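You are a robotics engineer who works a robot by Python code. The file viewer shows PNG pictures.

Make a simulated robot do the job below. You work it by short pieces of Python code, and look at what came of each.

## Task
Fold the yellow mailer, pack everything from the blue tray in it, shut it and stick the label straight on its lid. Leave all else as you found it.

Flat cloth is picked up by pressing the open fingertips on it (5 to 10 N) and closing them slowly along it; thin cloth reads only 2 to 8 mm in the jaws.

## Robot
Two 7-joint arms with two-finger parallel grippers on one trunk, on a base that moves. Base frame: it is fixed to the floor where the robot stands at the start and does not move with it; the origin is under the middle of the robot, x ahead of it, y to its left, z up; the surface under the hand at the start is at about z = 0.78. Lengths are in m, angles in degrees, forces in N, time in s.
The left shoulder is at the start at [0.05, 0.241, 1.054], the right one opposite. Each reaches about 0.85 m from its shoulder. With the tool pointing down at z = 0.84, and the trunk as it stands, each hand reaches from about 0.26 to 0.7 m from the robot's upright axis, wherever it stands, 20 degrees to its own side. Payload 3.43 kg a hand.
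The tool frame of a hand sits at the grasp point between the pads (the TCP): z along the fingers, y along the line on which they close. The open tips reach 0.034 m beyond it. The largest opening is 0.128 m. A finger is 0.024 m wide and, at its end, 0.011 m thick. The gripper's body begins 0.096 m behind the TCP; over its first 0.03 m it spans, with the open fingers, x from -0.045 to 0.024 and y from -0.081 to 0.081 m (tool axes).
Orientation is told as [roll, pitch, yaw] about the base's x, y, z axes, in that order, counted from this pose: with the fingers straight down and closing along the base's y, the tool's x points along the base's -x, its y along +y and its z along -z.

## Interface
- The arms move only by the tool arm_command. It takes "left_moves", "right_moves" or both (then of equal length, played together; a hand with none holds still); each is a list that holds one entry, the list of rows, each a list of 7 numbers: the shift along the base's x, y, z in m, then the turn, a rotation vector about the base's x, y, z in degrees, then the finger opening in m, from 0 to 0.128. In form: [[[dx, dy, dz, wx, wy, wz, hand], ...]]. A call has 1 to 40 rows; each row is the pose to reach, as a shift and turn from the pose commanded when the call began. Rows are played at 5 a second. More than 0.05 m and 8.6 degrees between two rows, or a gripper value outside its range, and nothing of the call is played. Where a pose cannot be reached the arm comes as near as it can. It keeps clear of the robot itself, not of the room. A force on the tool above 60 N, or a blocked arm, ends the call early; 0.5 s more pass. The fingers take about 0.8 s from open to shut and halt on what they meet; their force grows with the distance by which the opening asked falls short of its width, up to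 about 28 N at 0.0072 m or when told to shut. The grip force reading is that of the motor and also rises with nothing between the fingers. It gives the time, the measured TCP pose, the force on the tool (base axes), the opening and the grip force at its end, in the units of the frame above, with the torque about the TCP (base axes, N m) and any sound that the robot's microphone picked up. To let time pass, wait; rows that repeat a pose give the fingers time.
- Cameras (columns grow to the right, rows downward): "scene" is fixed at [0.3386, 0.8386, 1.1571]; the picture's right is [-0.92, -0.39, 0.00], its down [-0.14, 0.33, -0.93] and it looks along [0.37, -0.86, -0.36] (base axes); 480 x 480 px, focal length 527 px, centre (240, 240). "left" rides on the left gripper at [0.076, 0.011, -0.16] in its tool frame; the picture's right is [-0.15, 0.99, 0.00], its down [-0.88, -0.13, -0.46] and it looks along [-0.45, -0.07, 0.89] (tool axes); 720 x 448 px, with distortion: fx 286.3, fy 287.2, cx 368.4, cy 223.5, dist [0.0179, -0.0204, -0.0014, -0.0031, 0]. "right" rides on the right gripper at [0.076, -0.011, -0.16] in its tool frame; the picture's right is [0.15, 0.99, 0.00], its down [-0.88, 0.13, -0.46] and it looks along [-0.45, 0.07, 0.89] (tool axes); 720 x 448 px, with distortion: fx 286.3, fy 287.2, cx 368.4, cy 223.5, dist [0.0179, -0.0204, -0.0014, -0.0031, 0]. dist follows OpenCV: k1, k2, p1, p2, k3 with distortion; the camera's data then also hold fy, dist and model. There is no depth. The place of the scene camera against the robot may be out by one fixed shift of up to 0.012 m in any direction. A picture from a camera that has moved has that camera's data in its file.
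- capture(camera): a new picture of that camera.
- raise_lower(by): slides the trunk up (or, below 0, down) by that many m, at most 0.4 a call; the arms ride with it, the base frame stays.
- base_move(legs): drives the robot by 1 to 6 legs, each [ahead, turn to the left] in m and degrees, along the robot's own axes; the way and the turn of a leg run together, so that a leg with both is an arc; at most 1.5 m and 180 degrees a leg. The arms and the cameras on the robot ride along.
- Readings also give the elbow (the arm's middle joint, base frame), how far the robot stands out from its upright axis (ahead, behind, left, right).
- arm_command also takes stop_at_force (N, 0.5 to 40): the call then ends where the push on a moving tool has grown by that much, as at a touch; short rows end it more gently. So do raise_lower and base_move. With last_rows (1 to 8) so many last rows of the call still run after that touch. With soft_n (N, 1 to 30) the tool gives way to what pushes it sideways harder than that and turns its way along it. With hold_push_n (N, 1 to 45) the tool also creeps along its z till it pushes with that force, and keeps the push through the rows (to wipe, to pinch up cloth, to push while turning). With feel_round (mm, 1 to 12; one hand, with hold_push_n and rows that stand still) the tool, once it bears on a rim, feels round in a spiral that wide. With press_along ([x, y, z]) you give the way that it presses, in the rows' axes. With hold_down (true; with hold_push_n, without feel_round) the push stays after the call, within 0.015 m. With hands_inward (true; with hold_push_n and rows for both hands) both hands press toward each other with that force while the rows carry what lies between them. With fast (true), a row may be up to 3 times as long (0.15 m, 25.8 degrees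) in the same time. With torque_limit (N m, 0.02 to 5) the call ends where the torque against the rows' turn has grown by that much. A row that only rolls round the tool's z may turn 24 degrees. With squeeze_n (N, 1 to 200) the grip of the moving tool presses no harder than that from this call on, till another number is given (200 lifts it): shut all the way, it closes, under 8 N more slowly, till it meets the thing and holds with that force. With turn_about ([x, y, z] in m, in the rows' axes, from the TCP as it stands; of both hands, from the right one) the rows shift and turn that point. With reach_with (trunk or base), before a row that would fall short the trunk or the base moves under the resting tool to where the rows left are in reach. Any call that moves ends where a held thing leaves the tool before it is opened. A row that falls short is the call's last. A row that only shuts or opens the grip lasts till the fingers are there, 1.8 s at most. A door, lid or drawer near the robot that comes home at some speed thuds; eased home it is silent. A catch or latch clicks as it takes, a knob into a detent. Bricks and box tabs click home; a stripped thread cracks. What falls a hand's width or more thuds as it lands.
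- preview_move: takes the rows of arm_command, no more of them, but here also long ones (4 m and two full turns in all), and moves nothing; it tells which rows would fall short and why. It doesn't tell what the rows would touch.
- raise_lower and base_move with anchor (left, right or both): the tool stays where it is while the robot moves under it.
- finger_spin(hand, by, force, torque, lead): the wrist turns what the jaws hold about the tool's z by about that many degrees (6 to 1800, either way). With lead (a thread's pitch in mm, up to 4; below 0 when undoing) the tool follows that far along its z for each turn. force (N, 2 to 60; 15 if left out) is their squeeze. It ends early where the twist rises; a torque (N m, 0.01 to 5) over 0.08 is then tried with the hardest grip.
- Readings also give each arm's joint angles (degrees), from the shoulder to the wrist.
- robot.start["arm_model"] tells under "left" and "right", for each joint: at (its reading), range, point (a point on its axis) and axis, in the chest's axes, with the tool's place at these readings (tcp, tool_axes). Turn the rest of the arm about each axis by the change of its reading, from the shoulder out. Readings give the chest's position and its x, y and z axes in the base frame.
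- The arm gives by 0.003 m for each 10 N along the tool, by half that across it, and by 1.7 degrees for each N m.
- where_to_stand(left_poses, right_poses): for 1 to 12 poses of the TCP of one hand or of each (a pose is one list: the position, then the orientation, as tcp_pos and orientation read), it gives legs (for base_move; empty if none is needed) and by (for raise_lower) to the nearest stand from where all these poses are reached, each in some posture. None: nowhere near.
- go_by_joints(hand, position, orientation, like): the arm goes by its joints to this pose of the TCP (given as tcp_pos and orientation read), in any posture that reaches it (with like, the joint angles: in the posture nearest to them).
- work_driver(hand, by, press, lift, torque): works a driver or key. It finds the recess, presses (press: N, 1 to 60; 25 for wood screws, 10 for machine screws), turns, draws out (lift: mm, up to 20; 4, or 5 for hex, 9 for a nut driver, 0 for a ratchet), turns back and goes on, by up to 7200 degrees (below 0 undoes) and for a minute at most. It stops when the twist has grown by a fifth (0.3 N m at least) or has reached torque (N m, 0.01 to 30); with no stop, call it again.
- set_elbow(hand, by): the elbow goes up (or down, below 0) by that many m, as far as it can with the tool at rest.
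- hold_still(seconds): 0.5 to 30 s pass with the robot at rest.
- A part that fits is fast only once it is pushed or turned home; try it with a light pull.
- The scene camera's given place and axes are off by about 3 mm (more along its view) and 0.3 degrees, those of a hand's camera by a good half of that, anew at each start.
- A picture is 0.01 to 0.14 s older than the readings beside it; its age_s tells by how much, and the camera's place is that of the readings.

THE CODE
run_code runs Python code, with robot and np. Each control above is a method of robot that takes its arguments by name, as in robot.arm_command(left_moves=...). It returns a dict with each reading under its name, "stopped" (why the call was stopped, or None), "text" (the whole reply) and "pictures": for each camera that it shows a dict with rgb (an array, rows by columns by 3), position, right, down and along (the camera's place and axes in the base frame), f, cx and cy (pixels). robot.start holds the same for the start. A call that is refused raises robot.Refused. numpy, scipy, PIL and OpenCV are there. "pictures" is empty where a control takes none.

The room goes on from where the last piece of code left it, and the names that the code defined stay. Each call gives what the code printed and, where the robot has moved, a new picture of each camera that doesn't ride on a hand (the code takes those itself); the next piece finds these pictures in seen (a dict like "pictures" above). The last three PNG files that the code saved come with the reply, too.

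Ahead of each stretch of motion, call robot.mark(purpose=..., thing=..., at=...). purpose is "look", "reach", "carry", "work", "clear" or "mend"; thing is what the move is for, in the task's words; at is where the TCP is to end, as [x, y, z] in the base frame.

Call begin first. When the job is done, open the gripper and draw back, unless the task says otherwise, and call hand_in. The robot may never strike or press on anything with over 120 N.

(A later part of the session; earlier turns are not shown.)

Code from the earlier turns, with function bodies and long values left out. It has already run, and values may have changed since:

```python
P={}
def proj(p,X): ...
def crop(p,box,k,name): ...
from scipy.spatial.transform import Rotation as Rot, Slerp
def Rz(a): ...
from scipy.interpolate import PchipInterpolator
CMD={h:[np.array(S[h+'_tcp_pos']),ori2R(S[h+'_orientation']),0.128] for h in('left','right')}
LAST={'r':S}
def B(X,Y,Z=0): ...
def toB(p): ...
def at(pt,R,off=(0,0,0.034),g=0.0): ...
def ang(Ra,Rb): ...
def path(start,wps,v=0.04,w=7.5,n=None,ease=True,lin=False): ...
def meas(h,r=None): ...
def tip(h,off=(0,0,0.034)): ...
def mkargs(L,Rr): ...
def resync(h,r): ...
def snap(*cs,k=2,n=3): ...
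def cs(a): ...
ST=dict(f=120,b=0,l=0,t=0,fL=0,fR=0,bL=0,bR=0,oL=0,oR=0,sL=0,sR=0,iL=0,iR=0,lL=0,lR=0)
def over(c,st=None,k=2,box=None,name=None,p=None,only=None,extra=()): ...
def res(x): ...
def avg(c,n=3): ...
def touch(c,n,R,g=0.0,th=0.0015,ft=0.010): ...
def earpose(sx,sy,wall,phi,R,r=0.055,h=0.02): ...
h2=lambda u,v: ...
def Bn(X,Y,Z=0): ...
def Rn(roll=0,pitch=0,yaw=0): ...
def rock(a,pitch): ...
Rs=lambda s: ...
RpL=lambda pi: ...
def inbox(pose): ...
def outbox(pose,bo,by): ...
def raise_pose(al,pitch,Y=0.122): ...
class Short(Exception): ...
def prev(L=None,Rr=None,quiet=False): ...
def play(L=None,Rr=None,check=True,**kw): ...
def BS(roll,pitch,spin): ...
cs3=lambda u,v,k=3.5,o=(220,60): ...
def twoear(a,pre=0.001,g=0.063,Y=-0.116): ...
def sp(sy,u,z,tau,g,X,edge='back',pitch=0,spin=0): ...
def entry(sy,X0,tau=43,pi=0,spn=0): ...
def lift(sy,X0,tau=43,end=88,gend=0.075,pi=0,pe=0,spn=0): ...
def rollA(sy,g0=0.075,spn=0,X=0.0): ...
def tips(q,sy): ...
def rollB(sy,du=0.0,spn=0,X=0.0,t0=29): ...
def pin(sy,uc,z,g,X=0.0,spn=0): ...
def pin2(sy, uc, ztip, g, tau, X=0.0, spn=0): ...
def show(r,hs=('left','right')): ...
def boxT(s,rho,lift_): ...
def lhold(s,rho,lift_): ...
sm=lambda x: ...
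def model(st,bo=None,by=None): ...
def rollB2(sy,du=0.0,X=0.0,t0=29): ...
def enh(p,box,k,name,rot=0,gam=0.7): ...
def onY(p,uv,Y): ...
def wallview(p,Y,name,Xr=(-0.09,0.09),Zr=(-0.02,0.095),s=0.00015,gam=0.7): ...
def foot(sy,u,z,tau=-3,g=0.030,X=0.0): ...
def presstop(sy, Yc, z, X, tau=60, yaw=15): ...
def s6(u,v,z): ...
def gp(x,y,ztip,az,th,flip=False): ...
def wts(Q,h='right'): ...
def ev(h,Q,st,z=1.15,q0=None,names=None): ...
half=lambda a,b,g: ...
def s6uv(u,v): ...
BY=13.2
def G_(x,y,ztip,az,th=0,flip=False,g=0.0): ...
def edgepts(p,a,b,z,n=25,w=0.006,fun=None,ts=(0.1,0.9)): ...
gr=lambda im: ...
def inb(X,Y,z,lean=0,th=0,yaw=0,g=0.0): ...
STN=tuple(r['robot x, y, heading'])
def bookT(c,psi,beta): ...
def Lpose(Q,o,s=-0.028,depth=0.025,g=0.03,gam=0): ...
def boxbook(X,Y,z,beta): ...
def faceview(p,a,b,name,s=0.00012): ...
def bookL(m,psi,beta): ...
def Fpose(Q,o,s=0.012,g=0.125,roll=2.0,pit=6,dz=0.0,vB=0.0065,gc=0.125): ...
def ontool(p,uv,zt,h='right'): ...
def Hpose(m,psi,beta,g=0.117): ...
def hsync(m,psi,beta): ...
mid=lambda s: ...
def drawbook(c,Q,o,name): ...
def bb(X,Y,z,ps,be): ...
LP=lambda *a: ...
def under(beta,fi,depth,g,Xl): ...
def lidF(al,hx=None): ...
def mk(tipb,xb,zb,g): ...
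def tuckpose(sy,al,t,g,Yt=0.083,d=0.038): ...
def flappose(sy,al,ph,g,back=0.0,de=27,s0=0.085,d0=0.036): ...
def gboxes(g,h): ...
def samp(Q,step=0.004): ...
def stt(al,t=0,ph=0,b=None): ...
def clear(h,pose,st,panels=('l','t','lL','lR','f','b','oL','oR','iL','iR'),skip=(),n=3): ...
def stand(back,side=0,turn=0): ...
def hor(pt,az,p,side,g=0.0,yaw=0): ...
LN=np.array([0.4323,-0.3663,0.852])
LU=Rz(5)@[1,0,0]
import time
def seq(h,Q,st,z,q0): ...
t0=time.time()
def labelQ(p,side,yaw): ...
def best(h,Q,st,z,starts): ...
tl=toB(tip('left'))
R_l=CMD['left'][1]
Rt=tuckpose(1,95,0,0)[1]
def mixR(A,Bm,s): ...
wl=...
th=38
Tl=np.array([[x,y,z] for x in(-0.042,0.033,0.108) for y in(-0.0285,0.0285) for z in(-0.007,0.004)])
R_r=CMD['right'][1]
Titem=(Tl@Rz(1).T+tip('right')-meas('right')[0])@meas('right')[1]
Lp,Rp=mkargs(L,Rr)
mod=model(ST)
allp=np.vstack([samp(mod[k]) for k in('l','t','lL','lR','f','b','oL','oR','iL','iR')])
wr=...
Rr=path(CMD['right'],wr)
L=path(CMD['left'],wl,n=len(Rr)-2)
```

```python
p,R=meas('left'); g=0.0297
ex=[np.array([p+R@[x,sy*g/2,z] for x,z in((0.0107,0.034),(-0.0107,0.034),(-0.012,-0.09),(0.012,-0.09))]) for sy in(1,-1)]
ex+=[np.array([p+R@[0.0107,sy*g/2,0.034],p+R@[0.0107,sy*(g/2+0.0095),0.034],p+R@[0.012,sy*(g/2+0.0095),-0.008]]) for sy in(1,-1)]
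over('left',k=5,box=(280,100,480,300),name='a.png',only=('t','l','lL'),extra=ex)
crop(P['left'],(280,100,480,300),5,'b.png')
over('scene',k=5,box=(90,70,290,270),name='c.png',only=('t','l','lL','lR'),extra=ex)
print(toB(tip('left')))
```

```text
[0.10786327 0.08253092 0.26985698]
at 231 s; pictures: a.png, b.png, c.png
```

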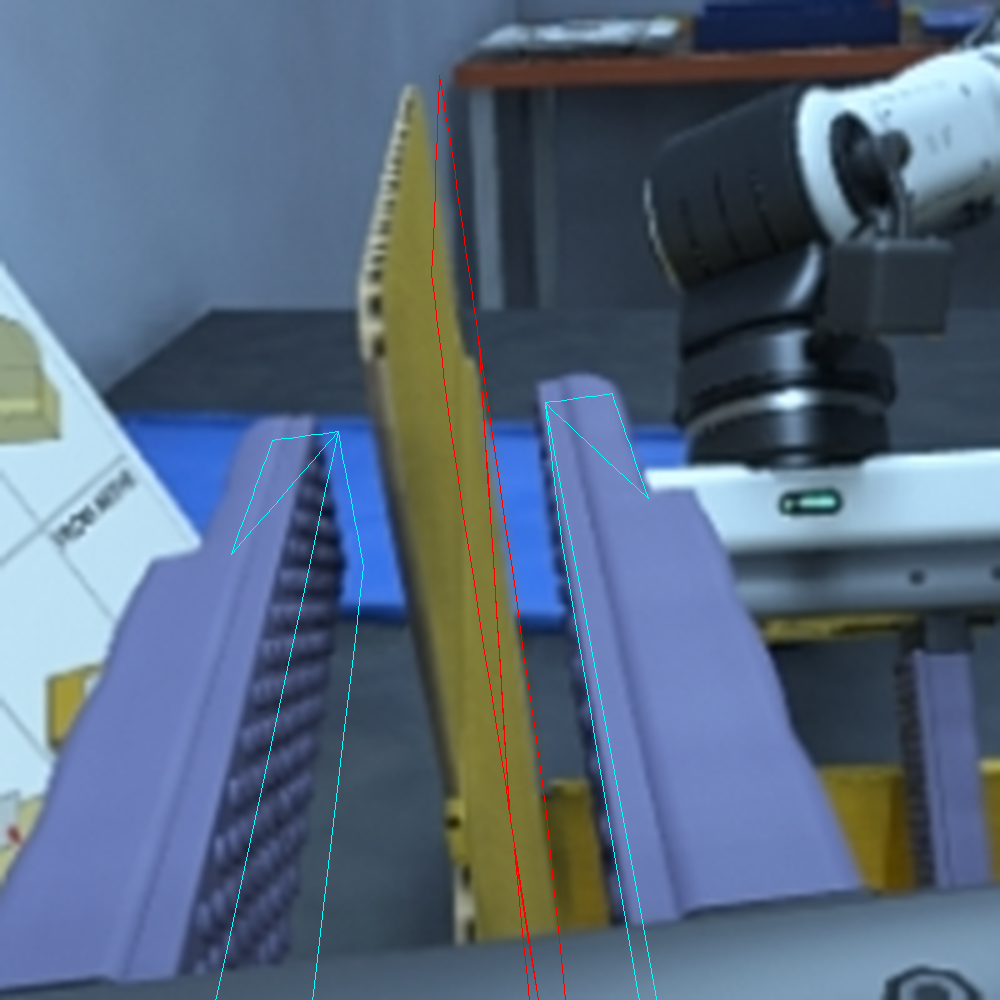

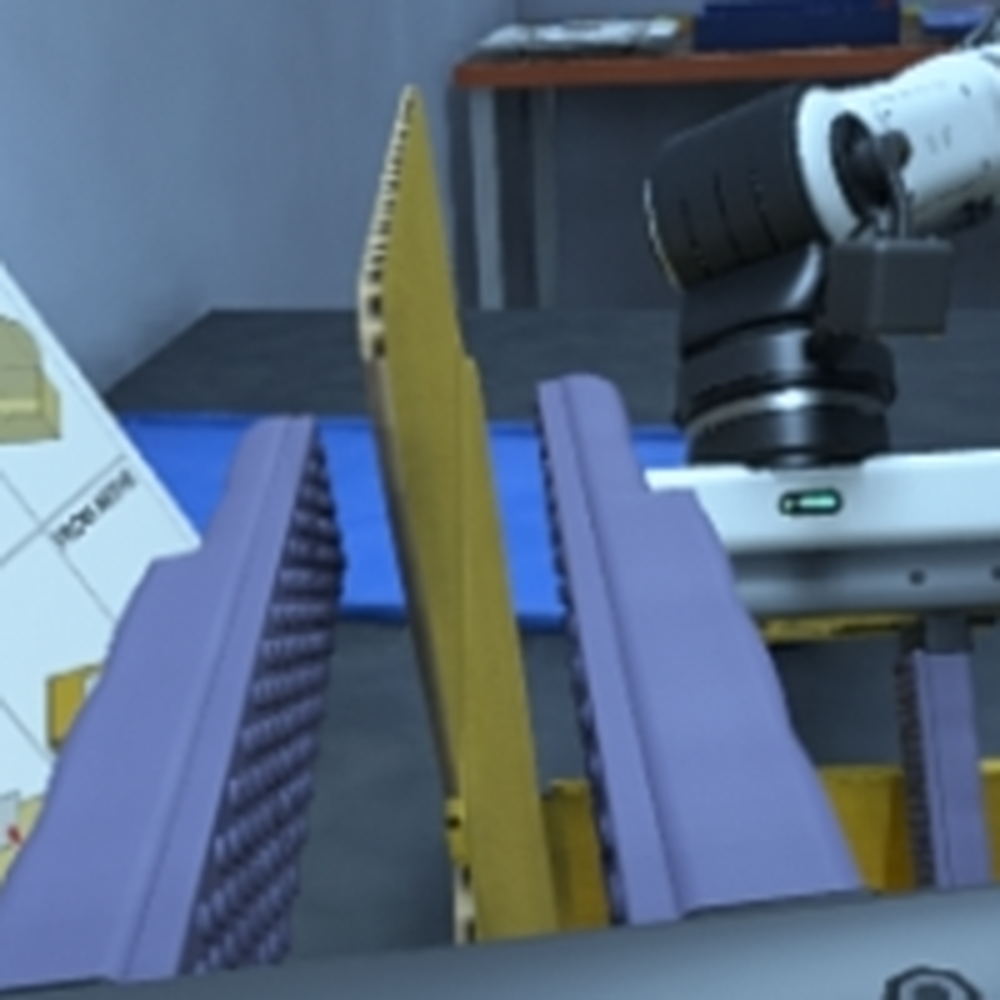

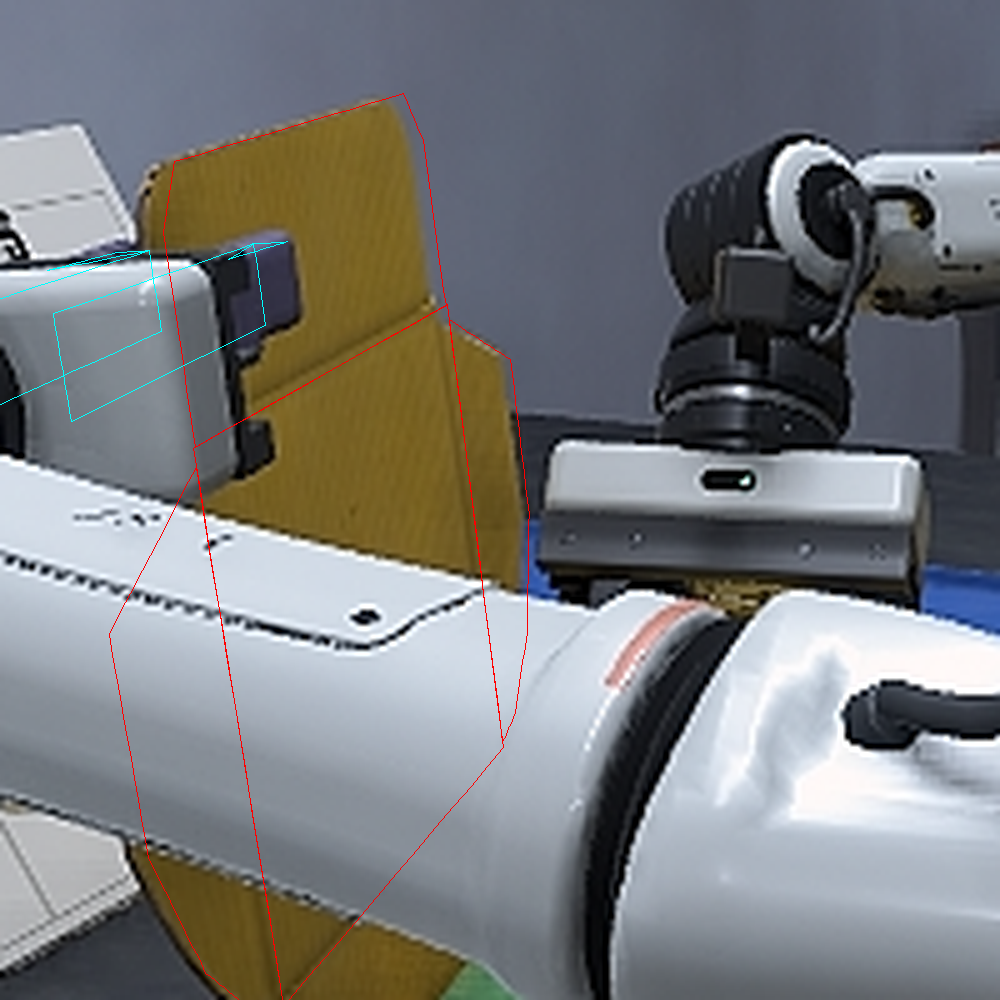

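```python
m=model(ST); print([(proj(P['left'],m['t'][1])+0.5-[280,100])*5,(proj(P['left'],m['l'][2])+0.5-[280,100])*5,(proj(P['left'],m['lL'][5])+0.5-[280,100])*5])
p,R=meas('left'); CMD['left']=[p,R,0.03]
def tuckp(al,t,g,Yt=0.0825,d=0.036,dl=0.0):
    H,e,n=lidF(al); dt=e*cs(t)[0]+n*cs(t)[1]
    return mk(H+(0.159+dl)*e+d*dt+[0,Yt,0],dt,np.array([0,-1,0.]),g)
def foldpath(keys,N,fn):
    K=np.array(keys,float); dirs=180-K[:,0]+K[:,1]
    s=np.r_[0,np.cumsum(np.maximum(np.abs(np.diff(dirs))/7.3,np.abs(np.diff(K[:,0]))/5.0))]
    f=PchipInterpolator(s,K); N=N or int(np.ceil(s[-1]*1.12))+1
    wt=np.ones(N); wt[0]=wt[-1]=0.5; ss=np.cumsum(wt)/wt.sum()*s[-1]
    return [fn(*f(min(x,s[-1]))) for x in ss],[f(min(x,s[-1])) for x in ss]
F1,K1=foldpath([(95.7,0),(79,22),(78,88),(54,60),(72,50)],None,lambda a,t:tuckp(a,t,0,dl=-0.001))
print(len(F1),np.round(K1).astype(int).tolist())
print(max(ang(a[1],b[1]) for a,b in zip(F1[:-1],F1[1:])))
prev(F1,None)
ev('left',F1[::3],STN,1.148)
```

```text
[array([509.73882064, 813.36036363]), array([510.14868152, 819.73764534]), array([514.75534587, 849.14204481])]
27 [[94, 1], [90, 4], [86, 8], [83, 12], [81, 16], [79, 20], [79, 25], [79, 31], [79, 39], [79, 47], [79, 56], [78, 64], [78, 72], [78, 79], [78, 84], [78, 87], [78, 88], [75, 85], [69, 79], [63, 72], [57, 66], [54, 61], [55, 58], [57, 55], [62, 52], [68, 51], [72, 50]]
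8.682572174466065
27 rows: every row is in reach
     [0.737 0.275 1.051] [ 54  42 -43  69 -34  76 -79] err 0.000 0.0 elbow [0.39 0.5  1.02]
     [0.692 0.265 1.048] [ 44  47 -36  83 -36  72 -97] err 0.000 0.0 elbow [0.34 0.51 1.  ]
     [0.67  0.26  1.042] [  38   48  -31   89  -38   71 -113] err 0.000 0.0 elbow [0.32 0.51 0.99]
     [0.66  0.258 1.031] [  32   45  -24   91  -43   72 -133] err 0.000 0.0 elbow [0.32 0.5  0.97]
     [0.655 0.257 1.016] [  27   38  -14   91  -51   78 -155] err 0.000 0.0 elbow [0.31 0.48 0.94]
     [0.654 0.257 1.006] [  24   23    2   90  -67   91 -164] err 0.000 0.0 elbow [0.33 0.41 0.9 ]
     [0.631 0.251 0.998] [  19   21    6   95  -69   93 -164] err 0.000 0.0 elbow [0.31 0.4  0.88]
     [0.595 0.243 0.981] [  11   21    8  102  -68   93 -161] err 0.000 0.0 elbow [0.28 0.39 0.87]
     [0.613 0.247 1.003] [  16   24    5  100  -66   90 -143] err 0.000 0.0 elbow [0.3  0.41 0.88]
at 231 s; pictures: scene
```

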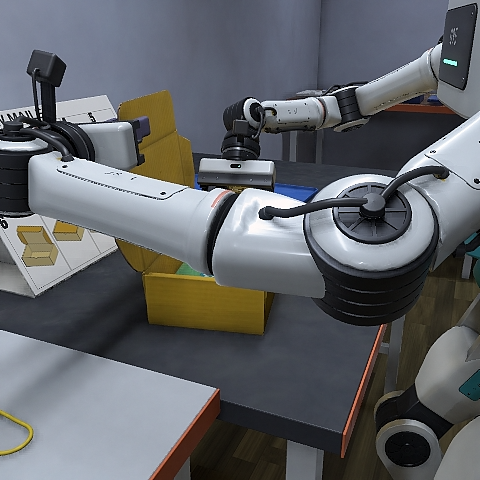

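```python
DE=25
c=CMD['right']; W=flappose(-1,75,0,0.034,0.085,DE)
wr=[at(B(0.004,-0.04,0.06),c[1],g=0.07)+(0.025,),at(B(0.003,-0.075,0.125),mixR(c[1],W[1],0.2),g=0.06),at(B(0.012,-0.15,0.20),mixR(c[1],W[1],0.7),g=0.04),W]
Rr=[(c[0],c[1],0.068)]*3+path((c[0],c[1],0.068),wr)
cl=CMD['left']; n=len(Rr)
L=[(cl[0],cl[1],g) for g in np.r_[np.linspace(0.03,0.008,n-4),0.004,0,0,0]]
for b in Rr[::2]: print(clear('right',b,ST,n=1))
print(n)
robot.mark(purpose='clear',thing='geometry set packed; left hand takes the tuck flap of the mailer',at=[float(x) for x in W[0]])
r=play(L,Rr)
snap('scene','left','right')
```

```text
[(24.3, 'lR', 'rail')]
[(24.3, 'lR', 'rail')]
[(28.6, 'lR', 'rail')]
[(42.6, 'lR', 'rail')]
[(57.2, 'lR', 'tip+')]
[(47.2, 'lR', 'tip+')]
12
t 234.9 stopped: None
  left [0.7446, 0.2772, 1.0522] [86.1, 85.3, -171.5] F [-0.2, 0.1, 1.4] M [-0.04, 0.0, -0.17] open 0.002 27.8 q [56, 40, -44, 65, -34, 78, -77]
  right [0.7426, -0.0501, 1.0449] [16.5, 24.3, -70.5] F [0.7, 0.6, -0.1] M [0.0, -0.04, 0.0] open 0.0392 0.2 q [81, 52, -60, 106, -84, 86, -40]
at 235 s; pictures: scene, scene.png, left.png, right.png
```

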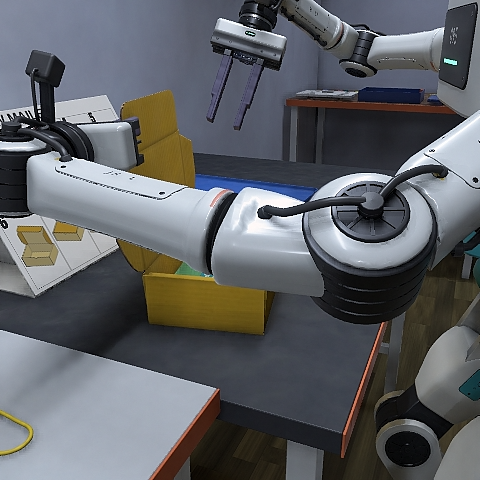

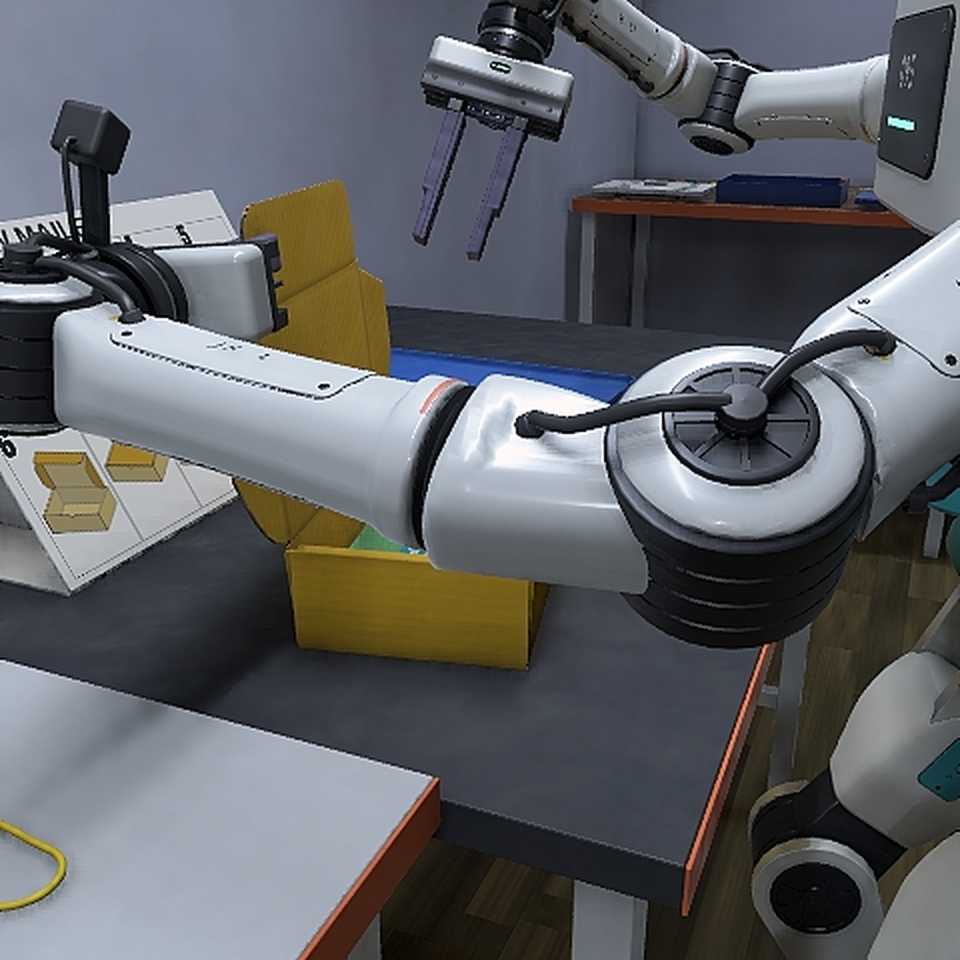

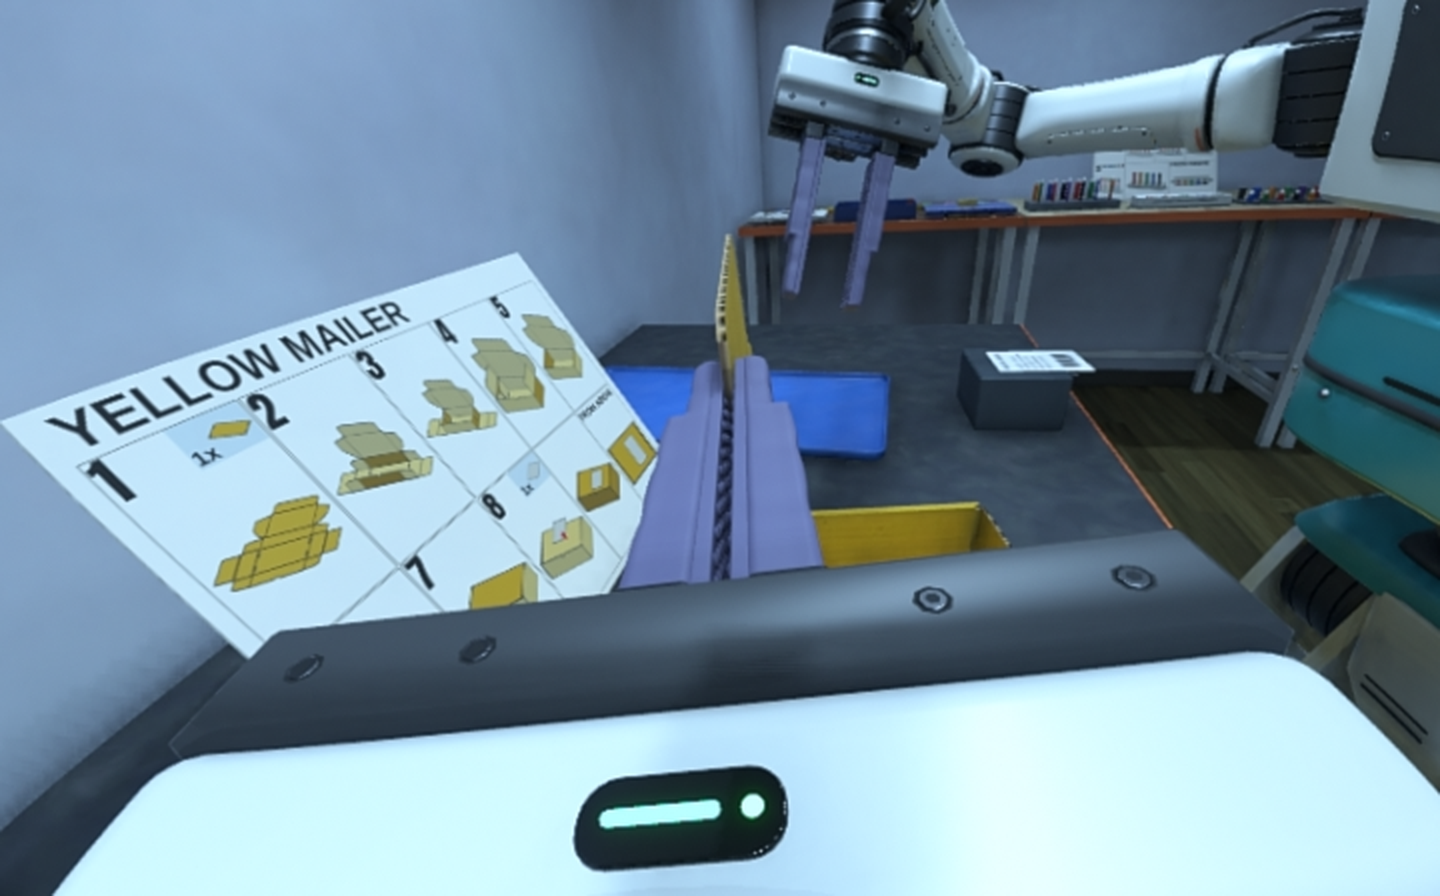

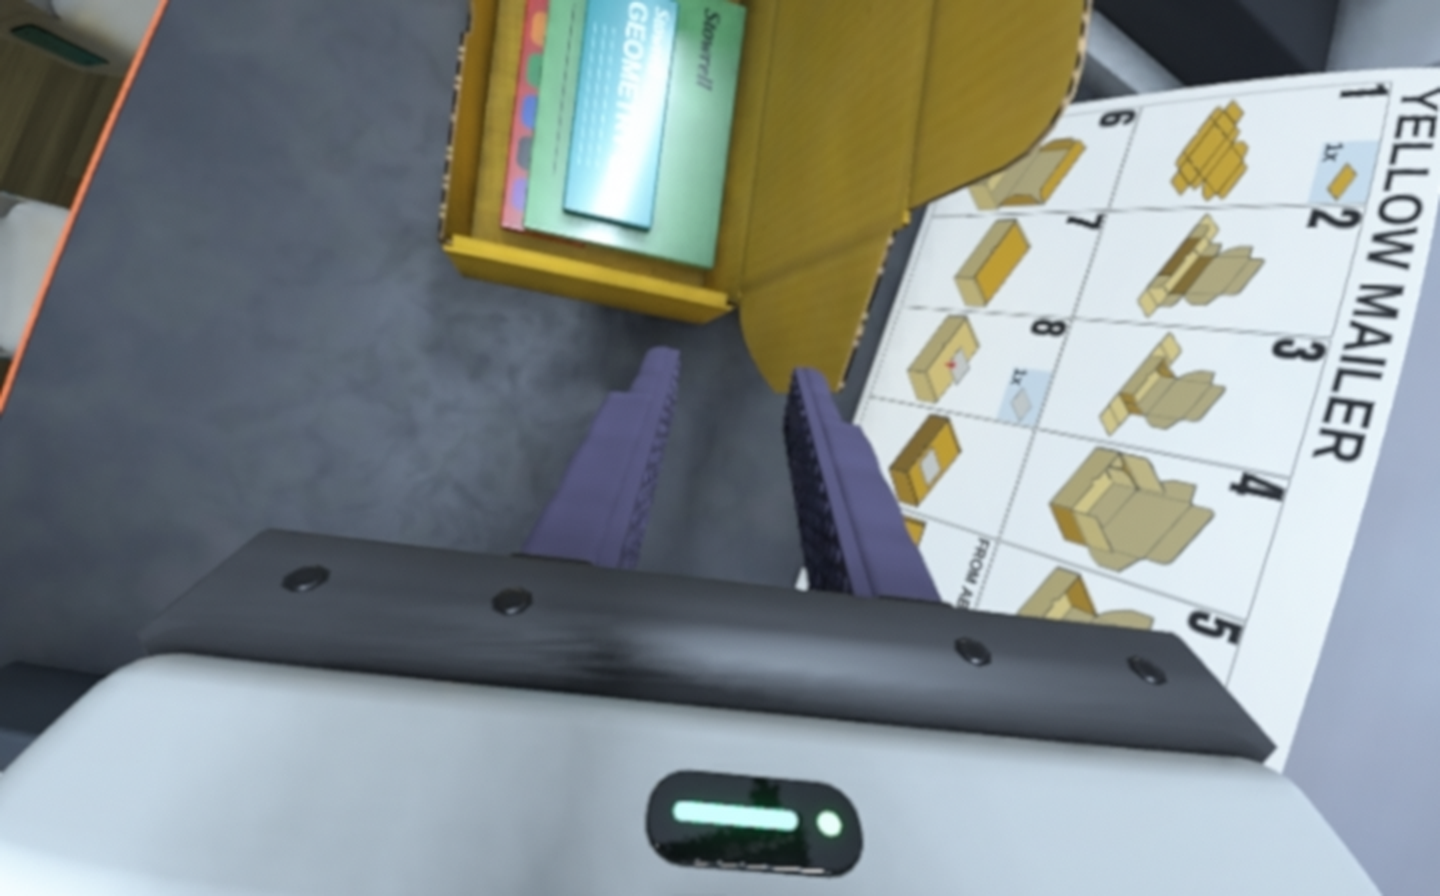

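```python
F1,K1=foldpath([(95.7,0),(79,22),(78,88)],None,lambda a,t:tuckp(a,t,0,dl=-0.001))
while max(ang(a[1],b[1]) for a,b in zip([CMD['left']]+F1[:-1],F1))>8.4:
    F1,K1=foldpath([(95.7,0),(79,22),(78,88)],len(F1)+1,lambda a,t:tuckp(a,t,0,dl=-0.001))
print(len(F1))
robot.mark(purpose='work',thing='fold the tuck flap and lid of the mailer',at=[float(x) for x in F1[-1][0]])
r=play(F1,None)
snap('scene','left','right')
over('right',stt(78,88,0),only=('t','l','lR','f','b','oR','iR'))
over('scene',stt(78,88,0),only=('t','l','lR','lL','f','b','oL'))
```

```text
18
t 239.5 stopped: None
  left [0.6527, 0.2571, 1.0079] [-89.8, -9.8, 12.3] F [-0.5, 0.8, 0.1] M [0.09, 0.26, -0.02] open 0.002 28.4 q [26, 38, -13, 90, -52, 80, -172]
at 240 s; pictures: scene, left.png, right.png, scene.png
```

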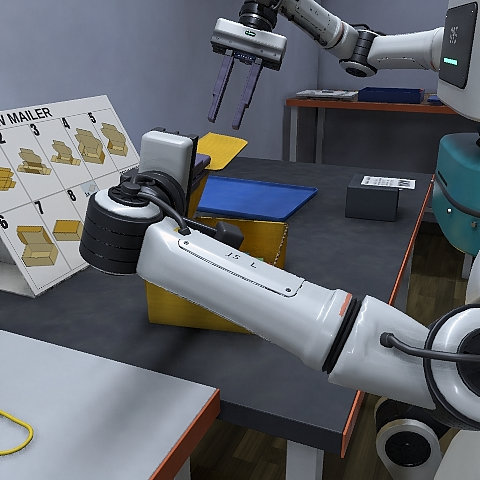

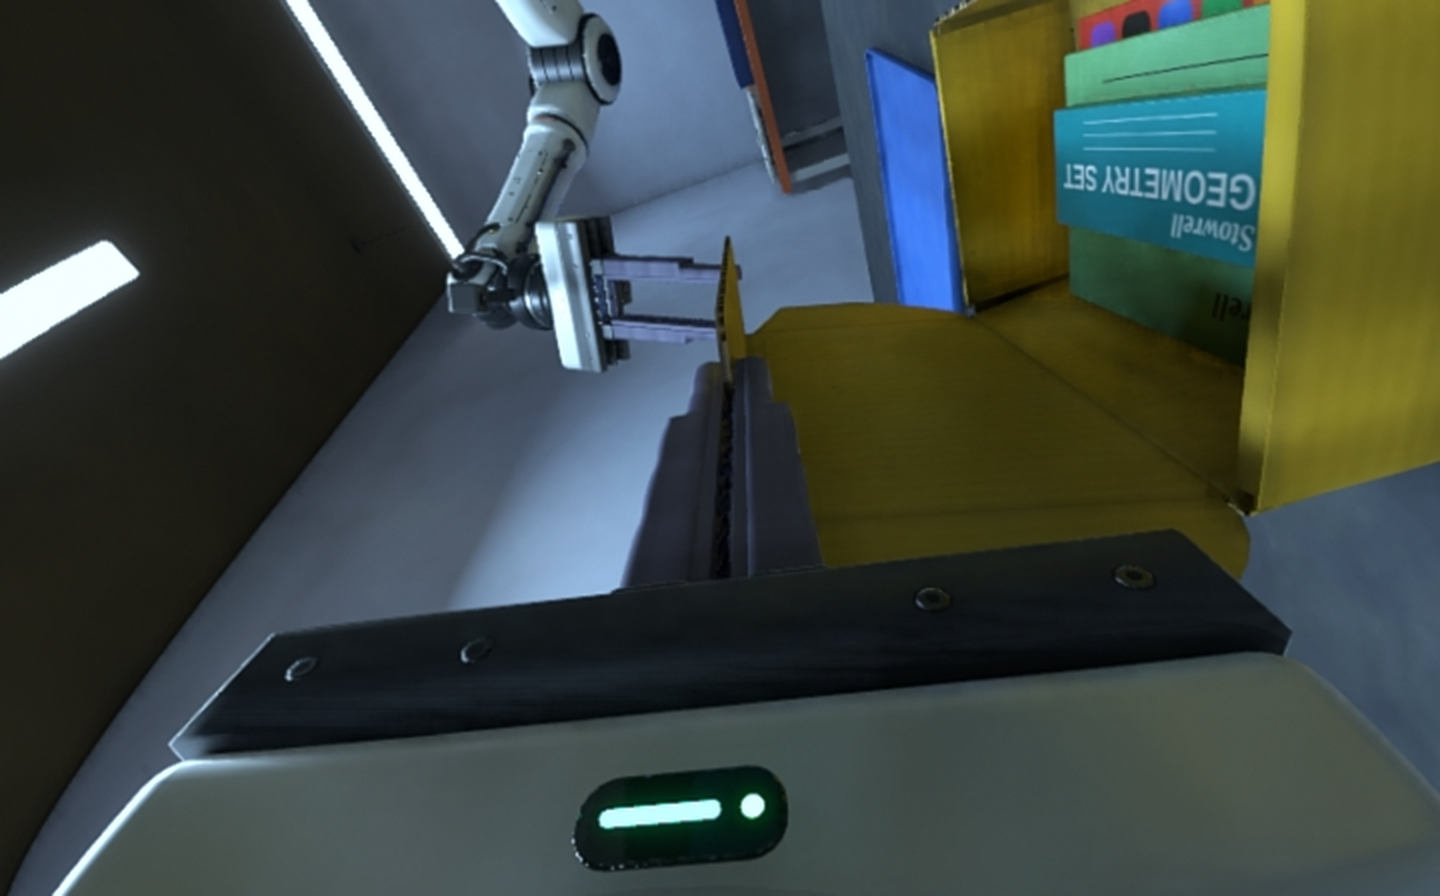

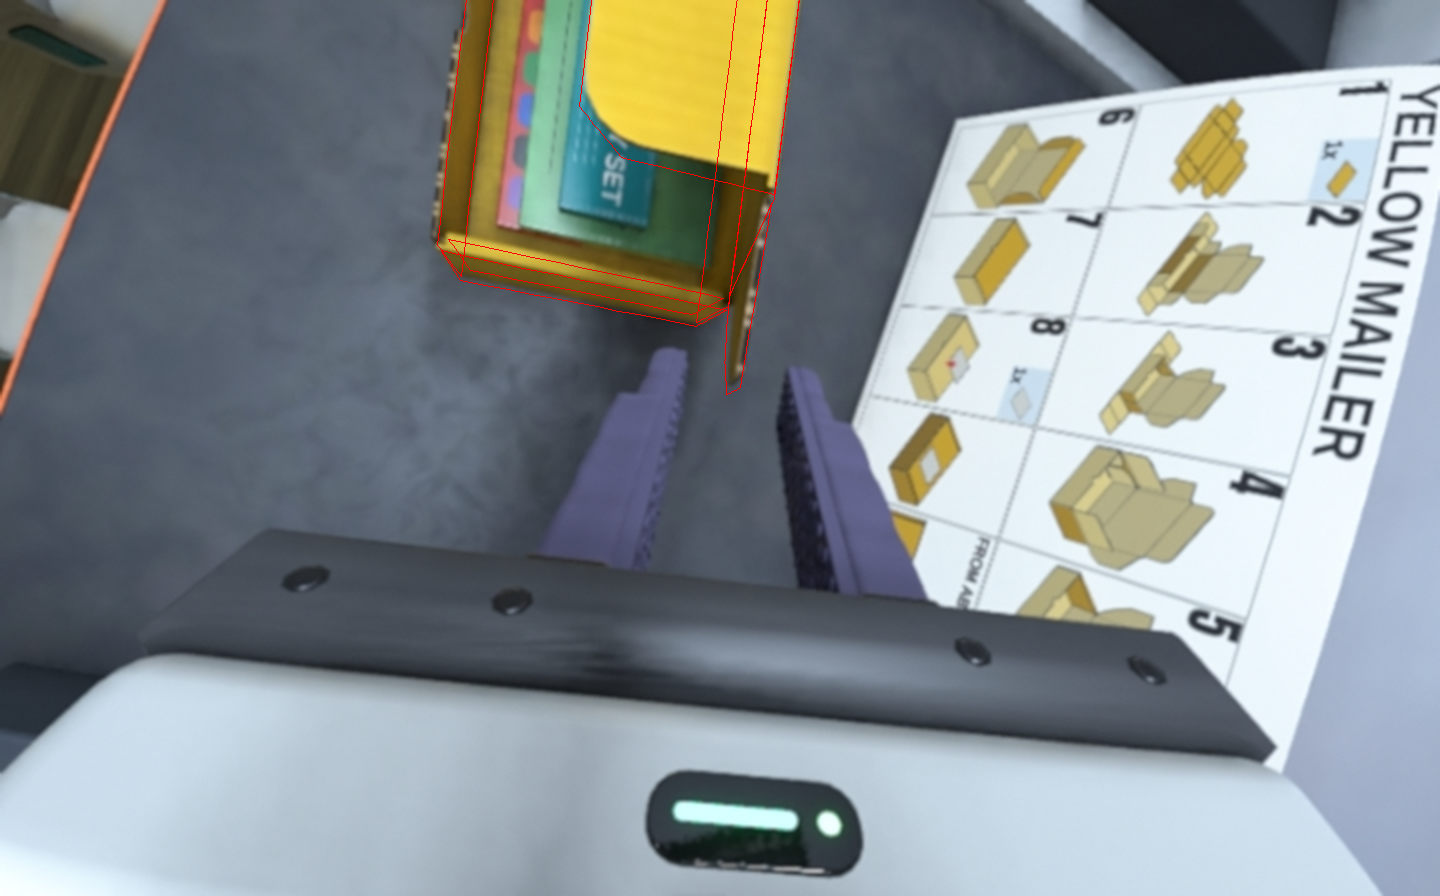

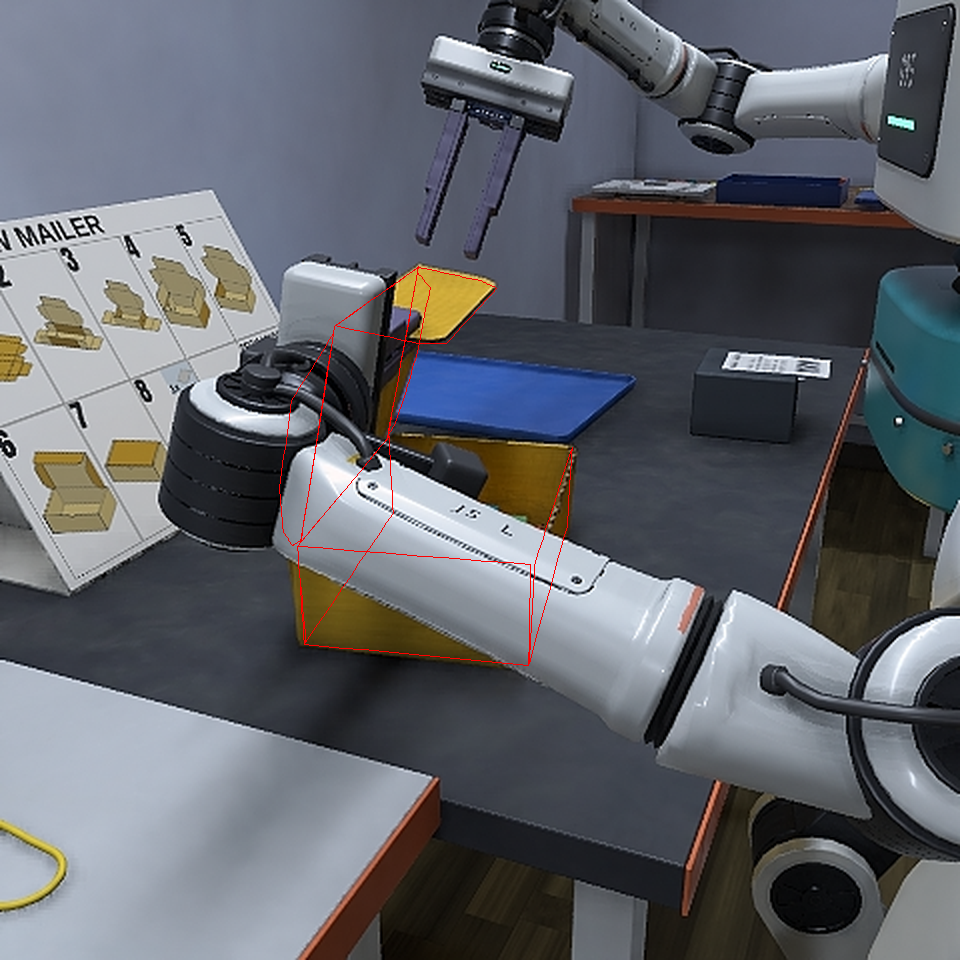

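```python
F2,K2=foldpath([(78,88),(54,57),(72,50)],12,lambda a,t:tuckp(a,t,0,dl=-0.001))
F2[-1]=F2[-1][:2]+(0.02,); e0=F2[-1]
WL=flappose(1,75,0,0.034,0.085,DE)
o1=tuckp(73,49,0.034,Yt=0.09); o2=tuckp(74,47,0.034,Yt=0.135)
Lb=[tuckp(72.5,49.5,0.034)]+path(tuckp(72.5,49.5,0.034),[o1+(0.02,),(o2[0],mixR(o2[1],WL[1],0.08),0.034,0.025),at(B(0.025,0.175,0.245),mixR(o2[1],WL[1],0.55),g=0.034),WL],w=8)
L=F2+Lb; print(len(L),np.round(K2).astype(int).tolist(),max(ang(a[1],b[1]) for a,b in zip([CMD['left']]+L[:-1],L)))
for b in Lb: print(clear('left',b,stt(75,48,0),n=2))
for k in K2[::2]: print(clear('right',CMD['right'],stt(k[0],k[1],0),n=1))
prev(L,None)
```

```text
26 [[74, 85], [67, 78], [62, 72], [58, 67], [56, 63], [54, 59], [54, 57], [55, 54], [58, 52], [63, 51], [69, 50], [72, 50]] 7.535473663708311
[(8.8, 't', 'tip-'), (16.1, 't', 'fin-')]
[(11.0, 't', 'tip-'), (21.9, 't', 'tip+')]
[(14.1, 't', 'tip-'), (22.2, 't', 'tip+')]
[(28.0, 't', 'tip-'), (31.8, 't', 'tip+')]
[(34.4, 'lL', 'tip+'), (37.3, 't', 'tip-')]
[(35.7, 'lL', 'tip+'), (41.0, 'lL', 'tip-')]
[(38.3, 'lL', 'tip+'), (44.2, 'lL', 'tip-')]
[(40.8, 'lL', 'tip+'), (45.9, 'lL', 'tip-')]
[(41.9, 'lL', 'tip+'), (44.7, 'lL', 'tip-')]
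[(41.7, 'lL', 'tip+'), (42.4, 'lL', 'tip-')]
[(40.3, 'lL', 'tip-'), (40.7, 'lL', 'tip+')]
[(38.6, 'lL', 'tip-'), (39.2, 'lL', 'tip+')]
[(37.3, 'lL', 'tip-'), (37.6, 'lL', 'tip+')]
[(36.8, 'lL', 'tip+'), (36.9, 'lL', 'tip-')]
[(36.0, 'lR', 'tip-')]
[(35.7, 'lR', 'tip-')]
[(42.3, 'lR', 'tip-')]
[(44.9, 'lR', 'tip-')]
[(39.1, 'lR', 'tip-')]
[(33.5, 'lR', 'tip-')]
26 rows: every row is in reach
at 240 s; pictures: scene
```

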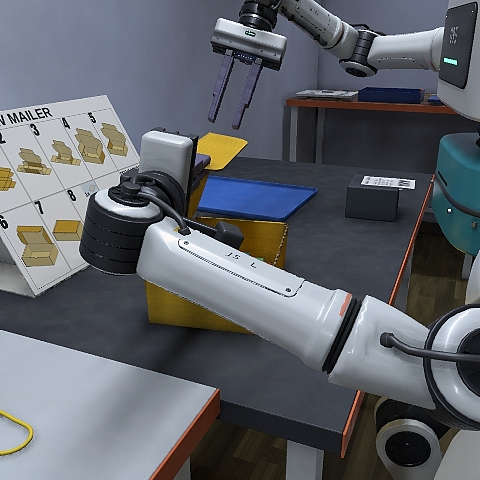

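```python
F2[-1]=F2[-1][:2]+(0.0,); e1=F2[-1][:2]+(0.034,)
Lb=[e1]+path(e1,[o1+(0.02,),(o2[0],mixR(o2[1],WL[1],0.08),0.034,0.025),at(B(0.025,0.175,0.245),mixR(o2[1],WL[1],0.55),g=0.034),WL],w=8)
robot.mark(purpose='work',thing='crease the lid of the mailer, then reach for its left side flap',at=[float(x) for x in WL[0]])
r=play(F2+Lb,None)
snap('scene','left','right')
s_=stt(75,48,0)
over('right',s_,only=('t','l','lR','f','b','oR','iR'));over('left',s_,only=('t','l','lL','f','b','oL','iL'))
over('scene',s_,only=('t','l','lR','lL','f','b','oL'))
```

```text
t 245.5 stopped: None
  left [0.6506, 0.3423, 1.0448] [-16.4, 24.4, 95.9] F [-0.1, 0.4, -0.4] M [-0.01, 0.03, -0.02] open 0.0338 0.0 q [66, 55, -38, 106, -87, 96, -47]
  ! left off the aim by [-0.0029 -0.0005  0.0012] 0.4
at 246 s; pictures: scene, right.png, left.png, scene.png
```

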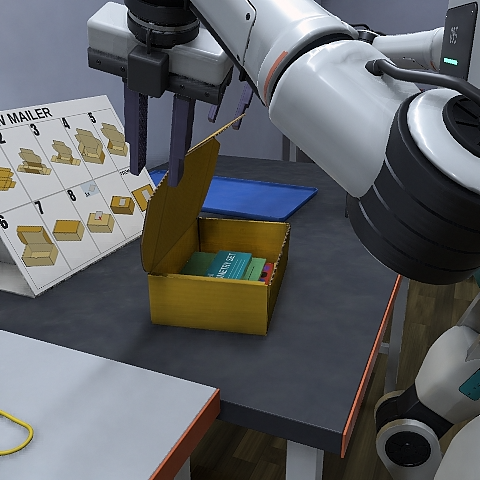

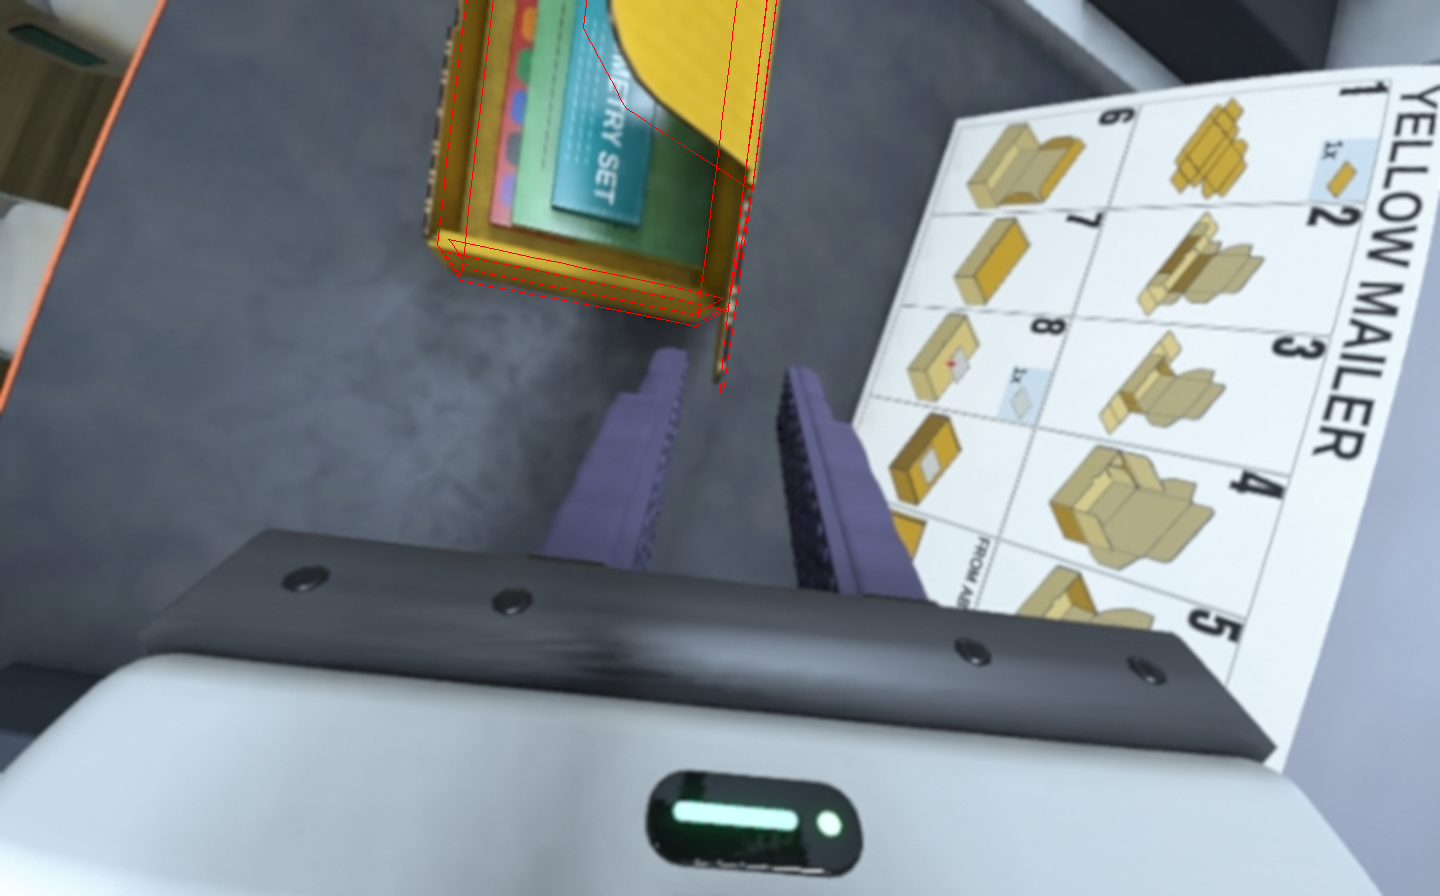

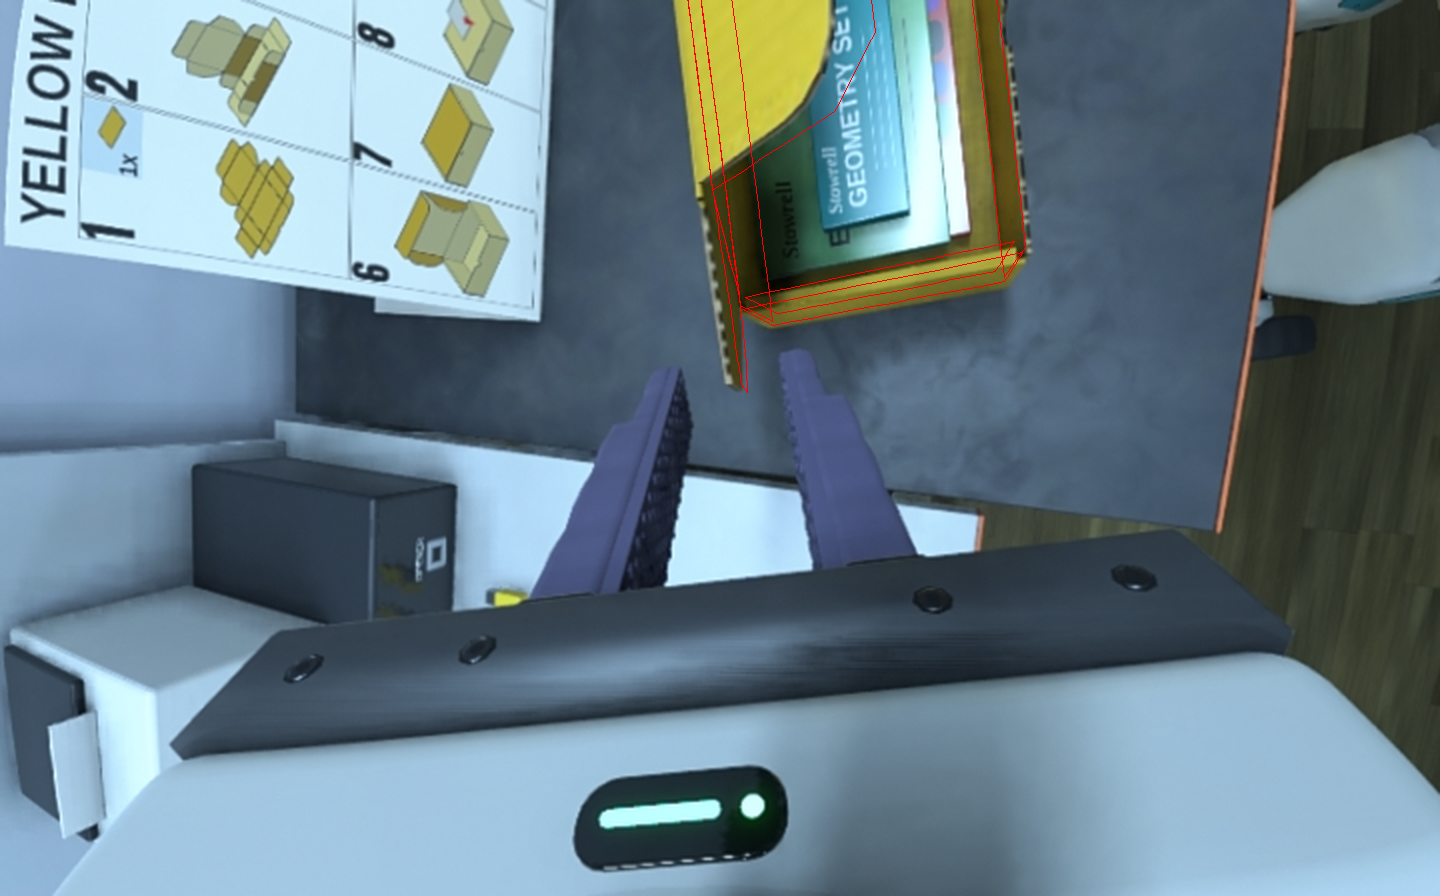

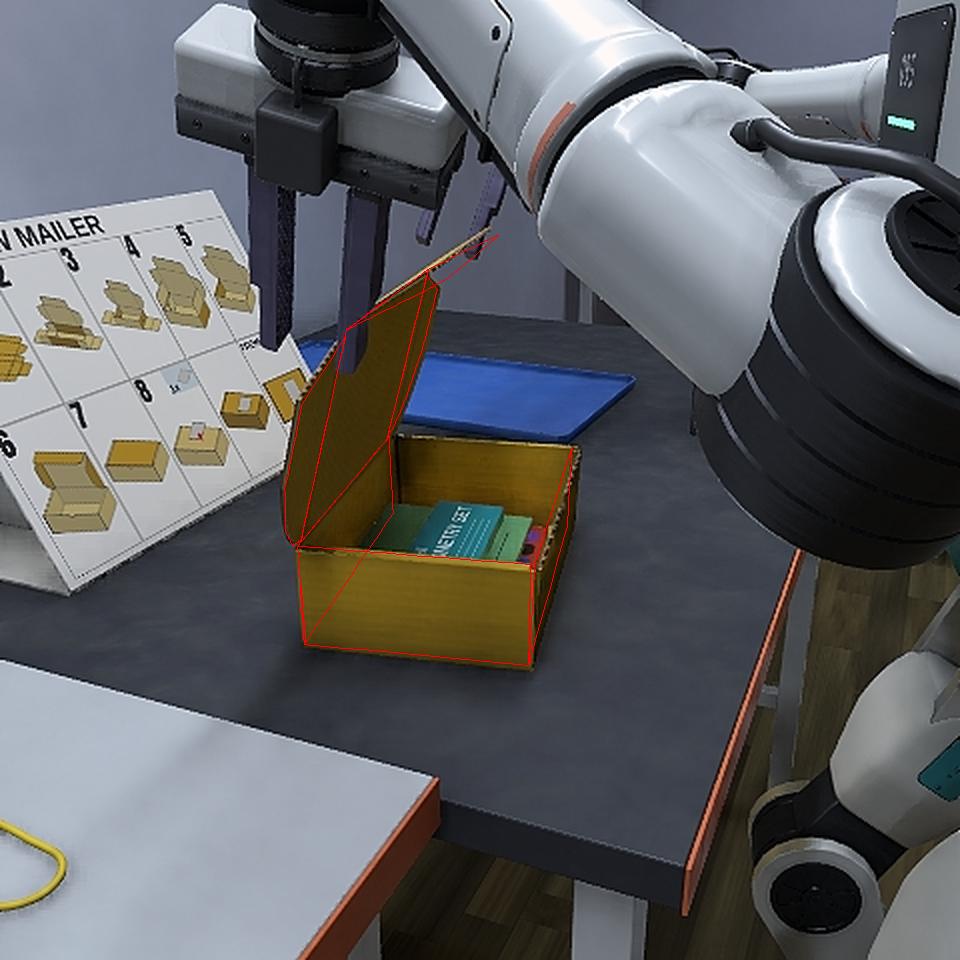

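```python
Pa={c:P[c] for c in('scene','left','right')}
robot.mark(purpose='reach',thing='side flaps of the mailer lid (step back for arm room)',at=[float(x) for x in CMD['left'][0]])
r=robot.base_move(legs=[[-0.18,0]],anchor='both'); LAST['r']=r; show(r)
for h in('left','right'): resync(h,r)
print(r['robot x, y, heading'],r['chest position'])
snap('scene','left','right')
s_=stt(75,41,0)
over('right',s_,only=('t','l','lR','f','b','oR','iR'));over('left',s_,only=('t','l','lL','f','b','oL','iL'))
over('scene',s_,only=('t','l','lR','lL','f','b','oL'))
```

```text
t 249.9 stopped: None
  left [0.6506, 0.3425, 1.045] [-16.5, 24.5, 95.7] F [-0.2, 0.0, 0.1] M [0.04, -0.01, 0.0] open 0.0338 0.1 q [84, 28, -48, 49, -100, 94, -76]
  right [0.7422, -0.0496, 1.0441] [16.7, 24.3, -70.6] F [-0.5, -0.3, 0.3] M [0.04, 0.01, -0.05] open 0.034 0.1 q [90, 24, -64, 48, -90, 87, -70]
[0.0529, -0.0259, 12.1] [0.0529, -0.0256, 1.1487]
at 250 s; pictures: scene, right.png, left.png, scene.png
```

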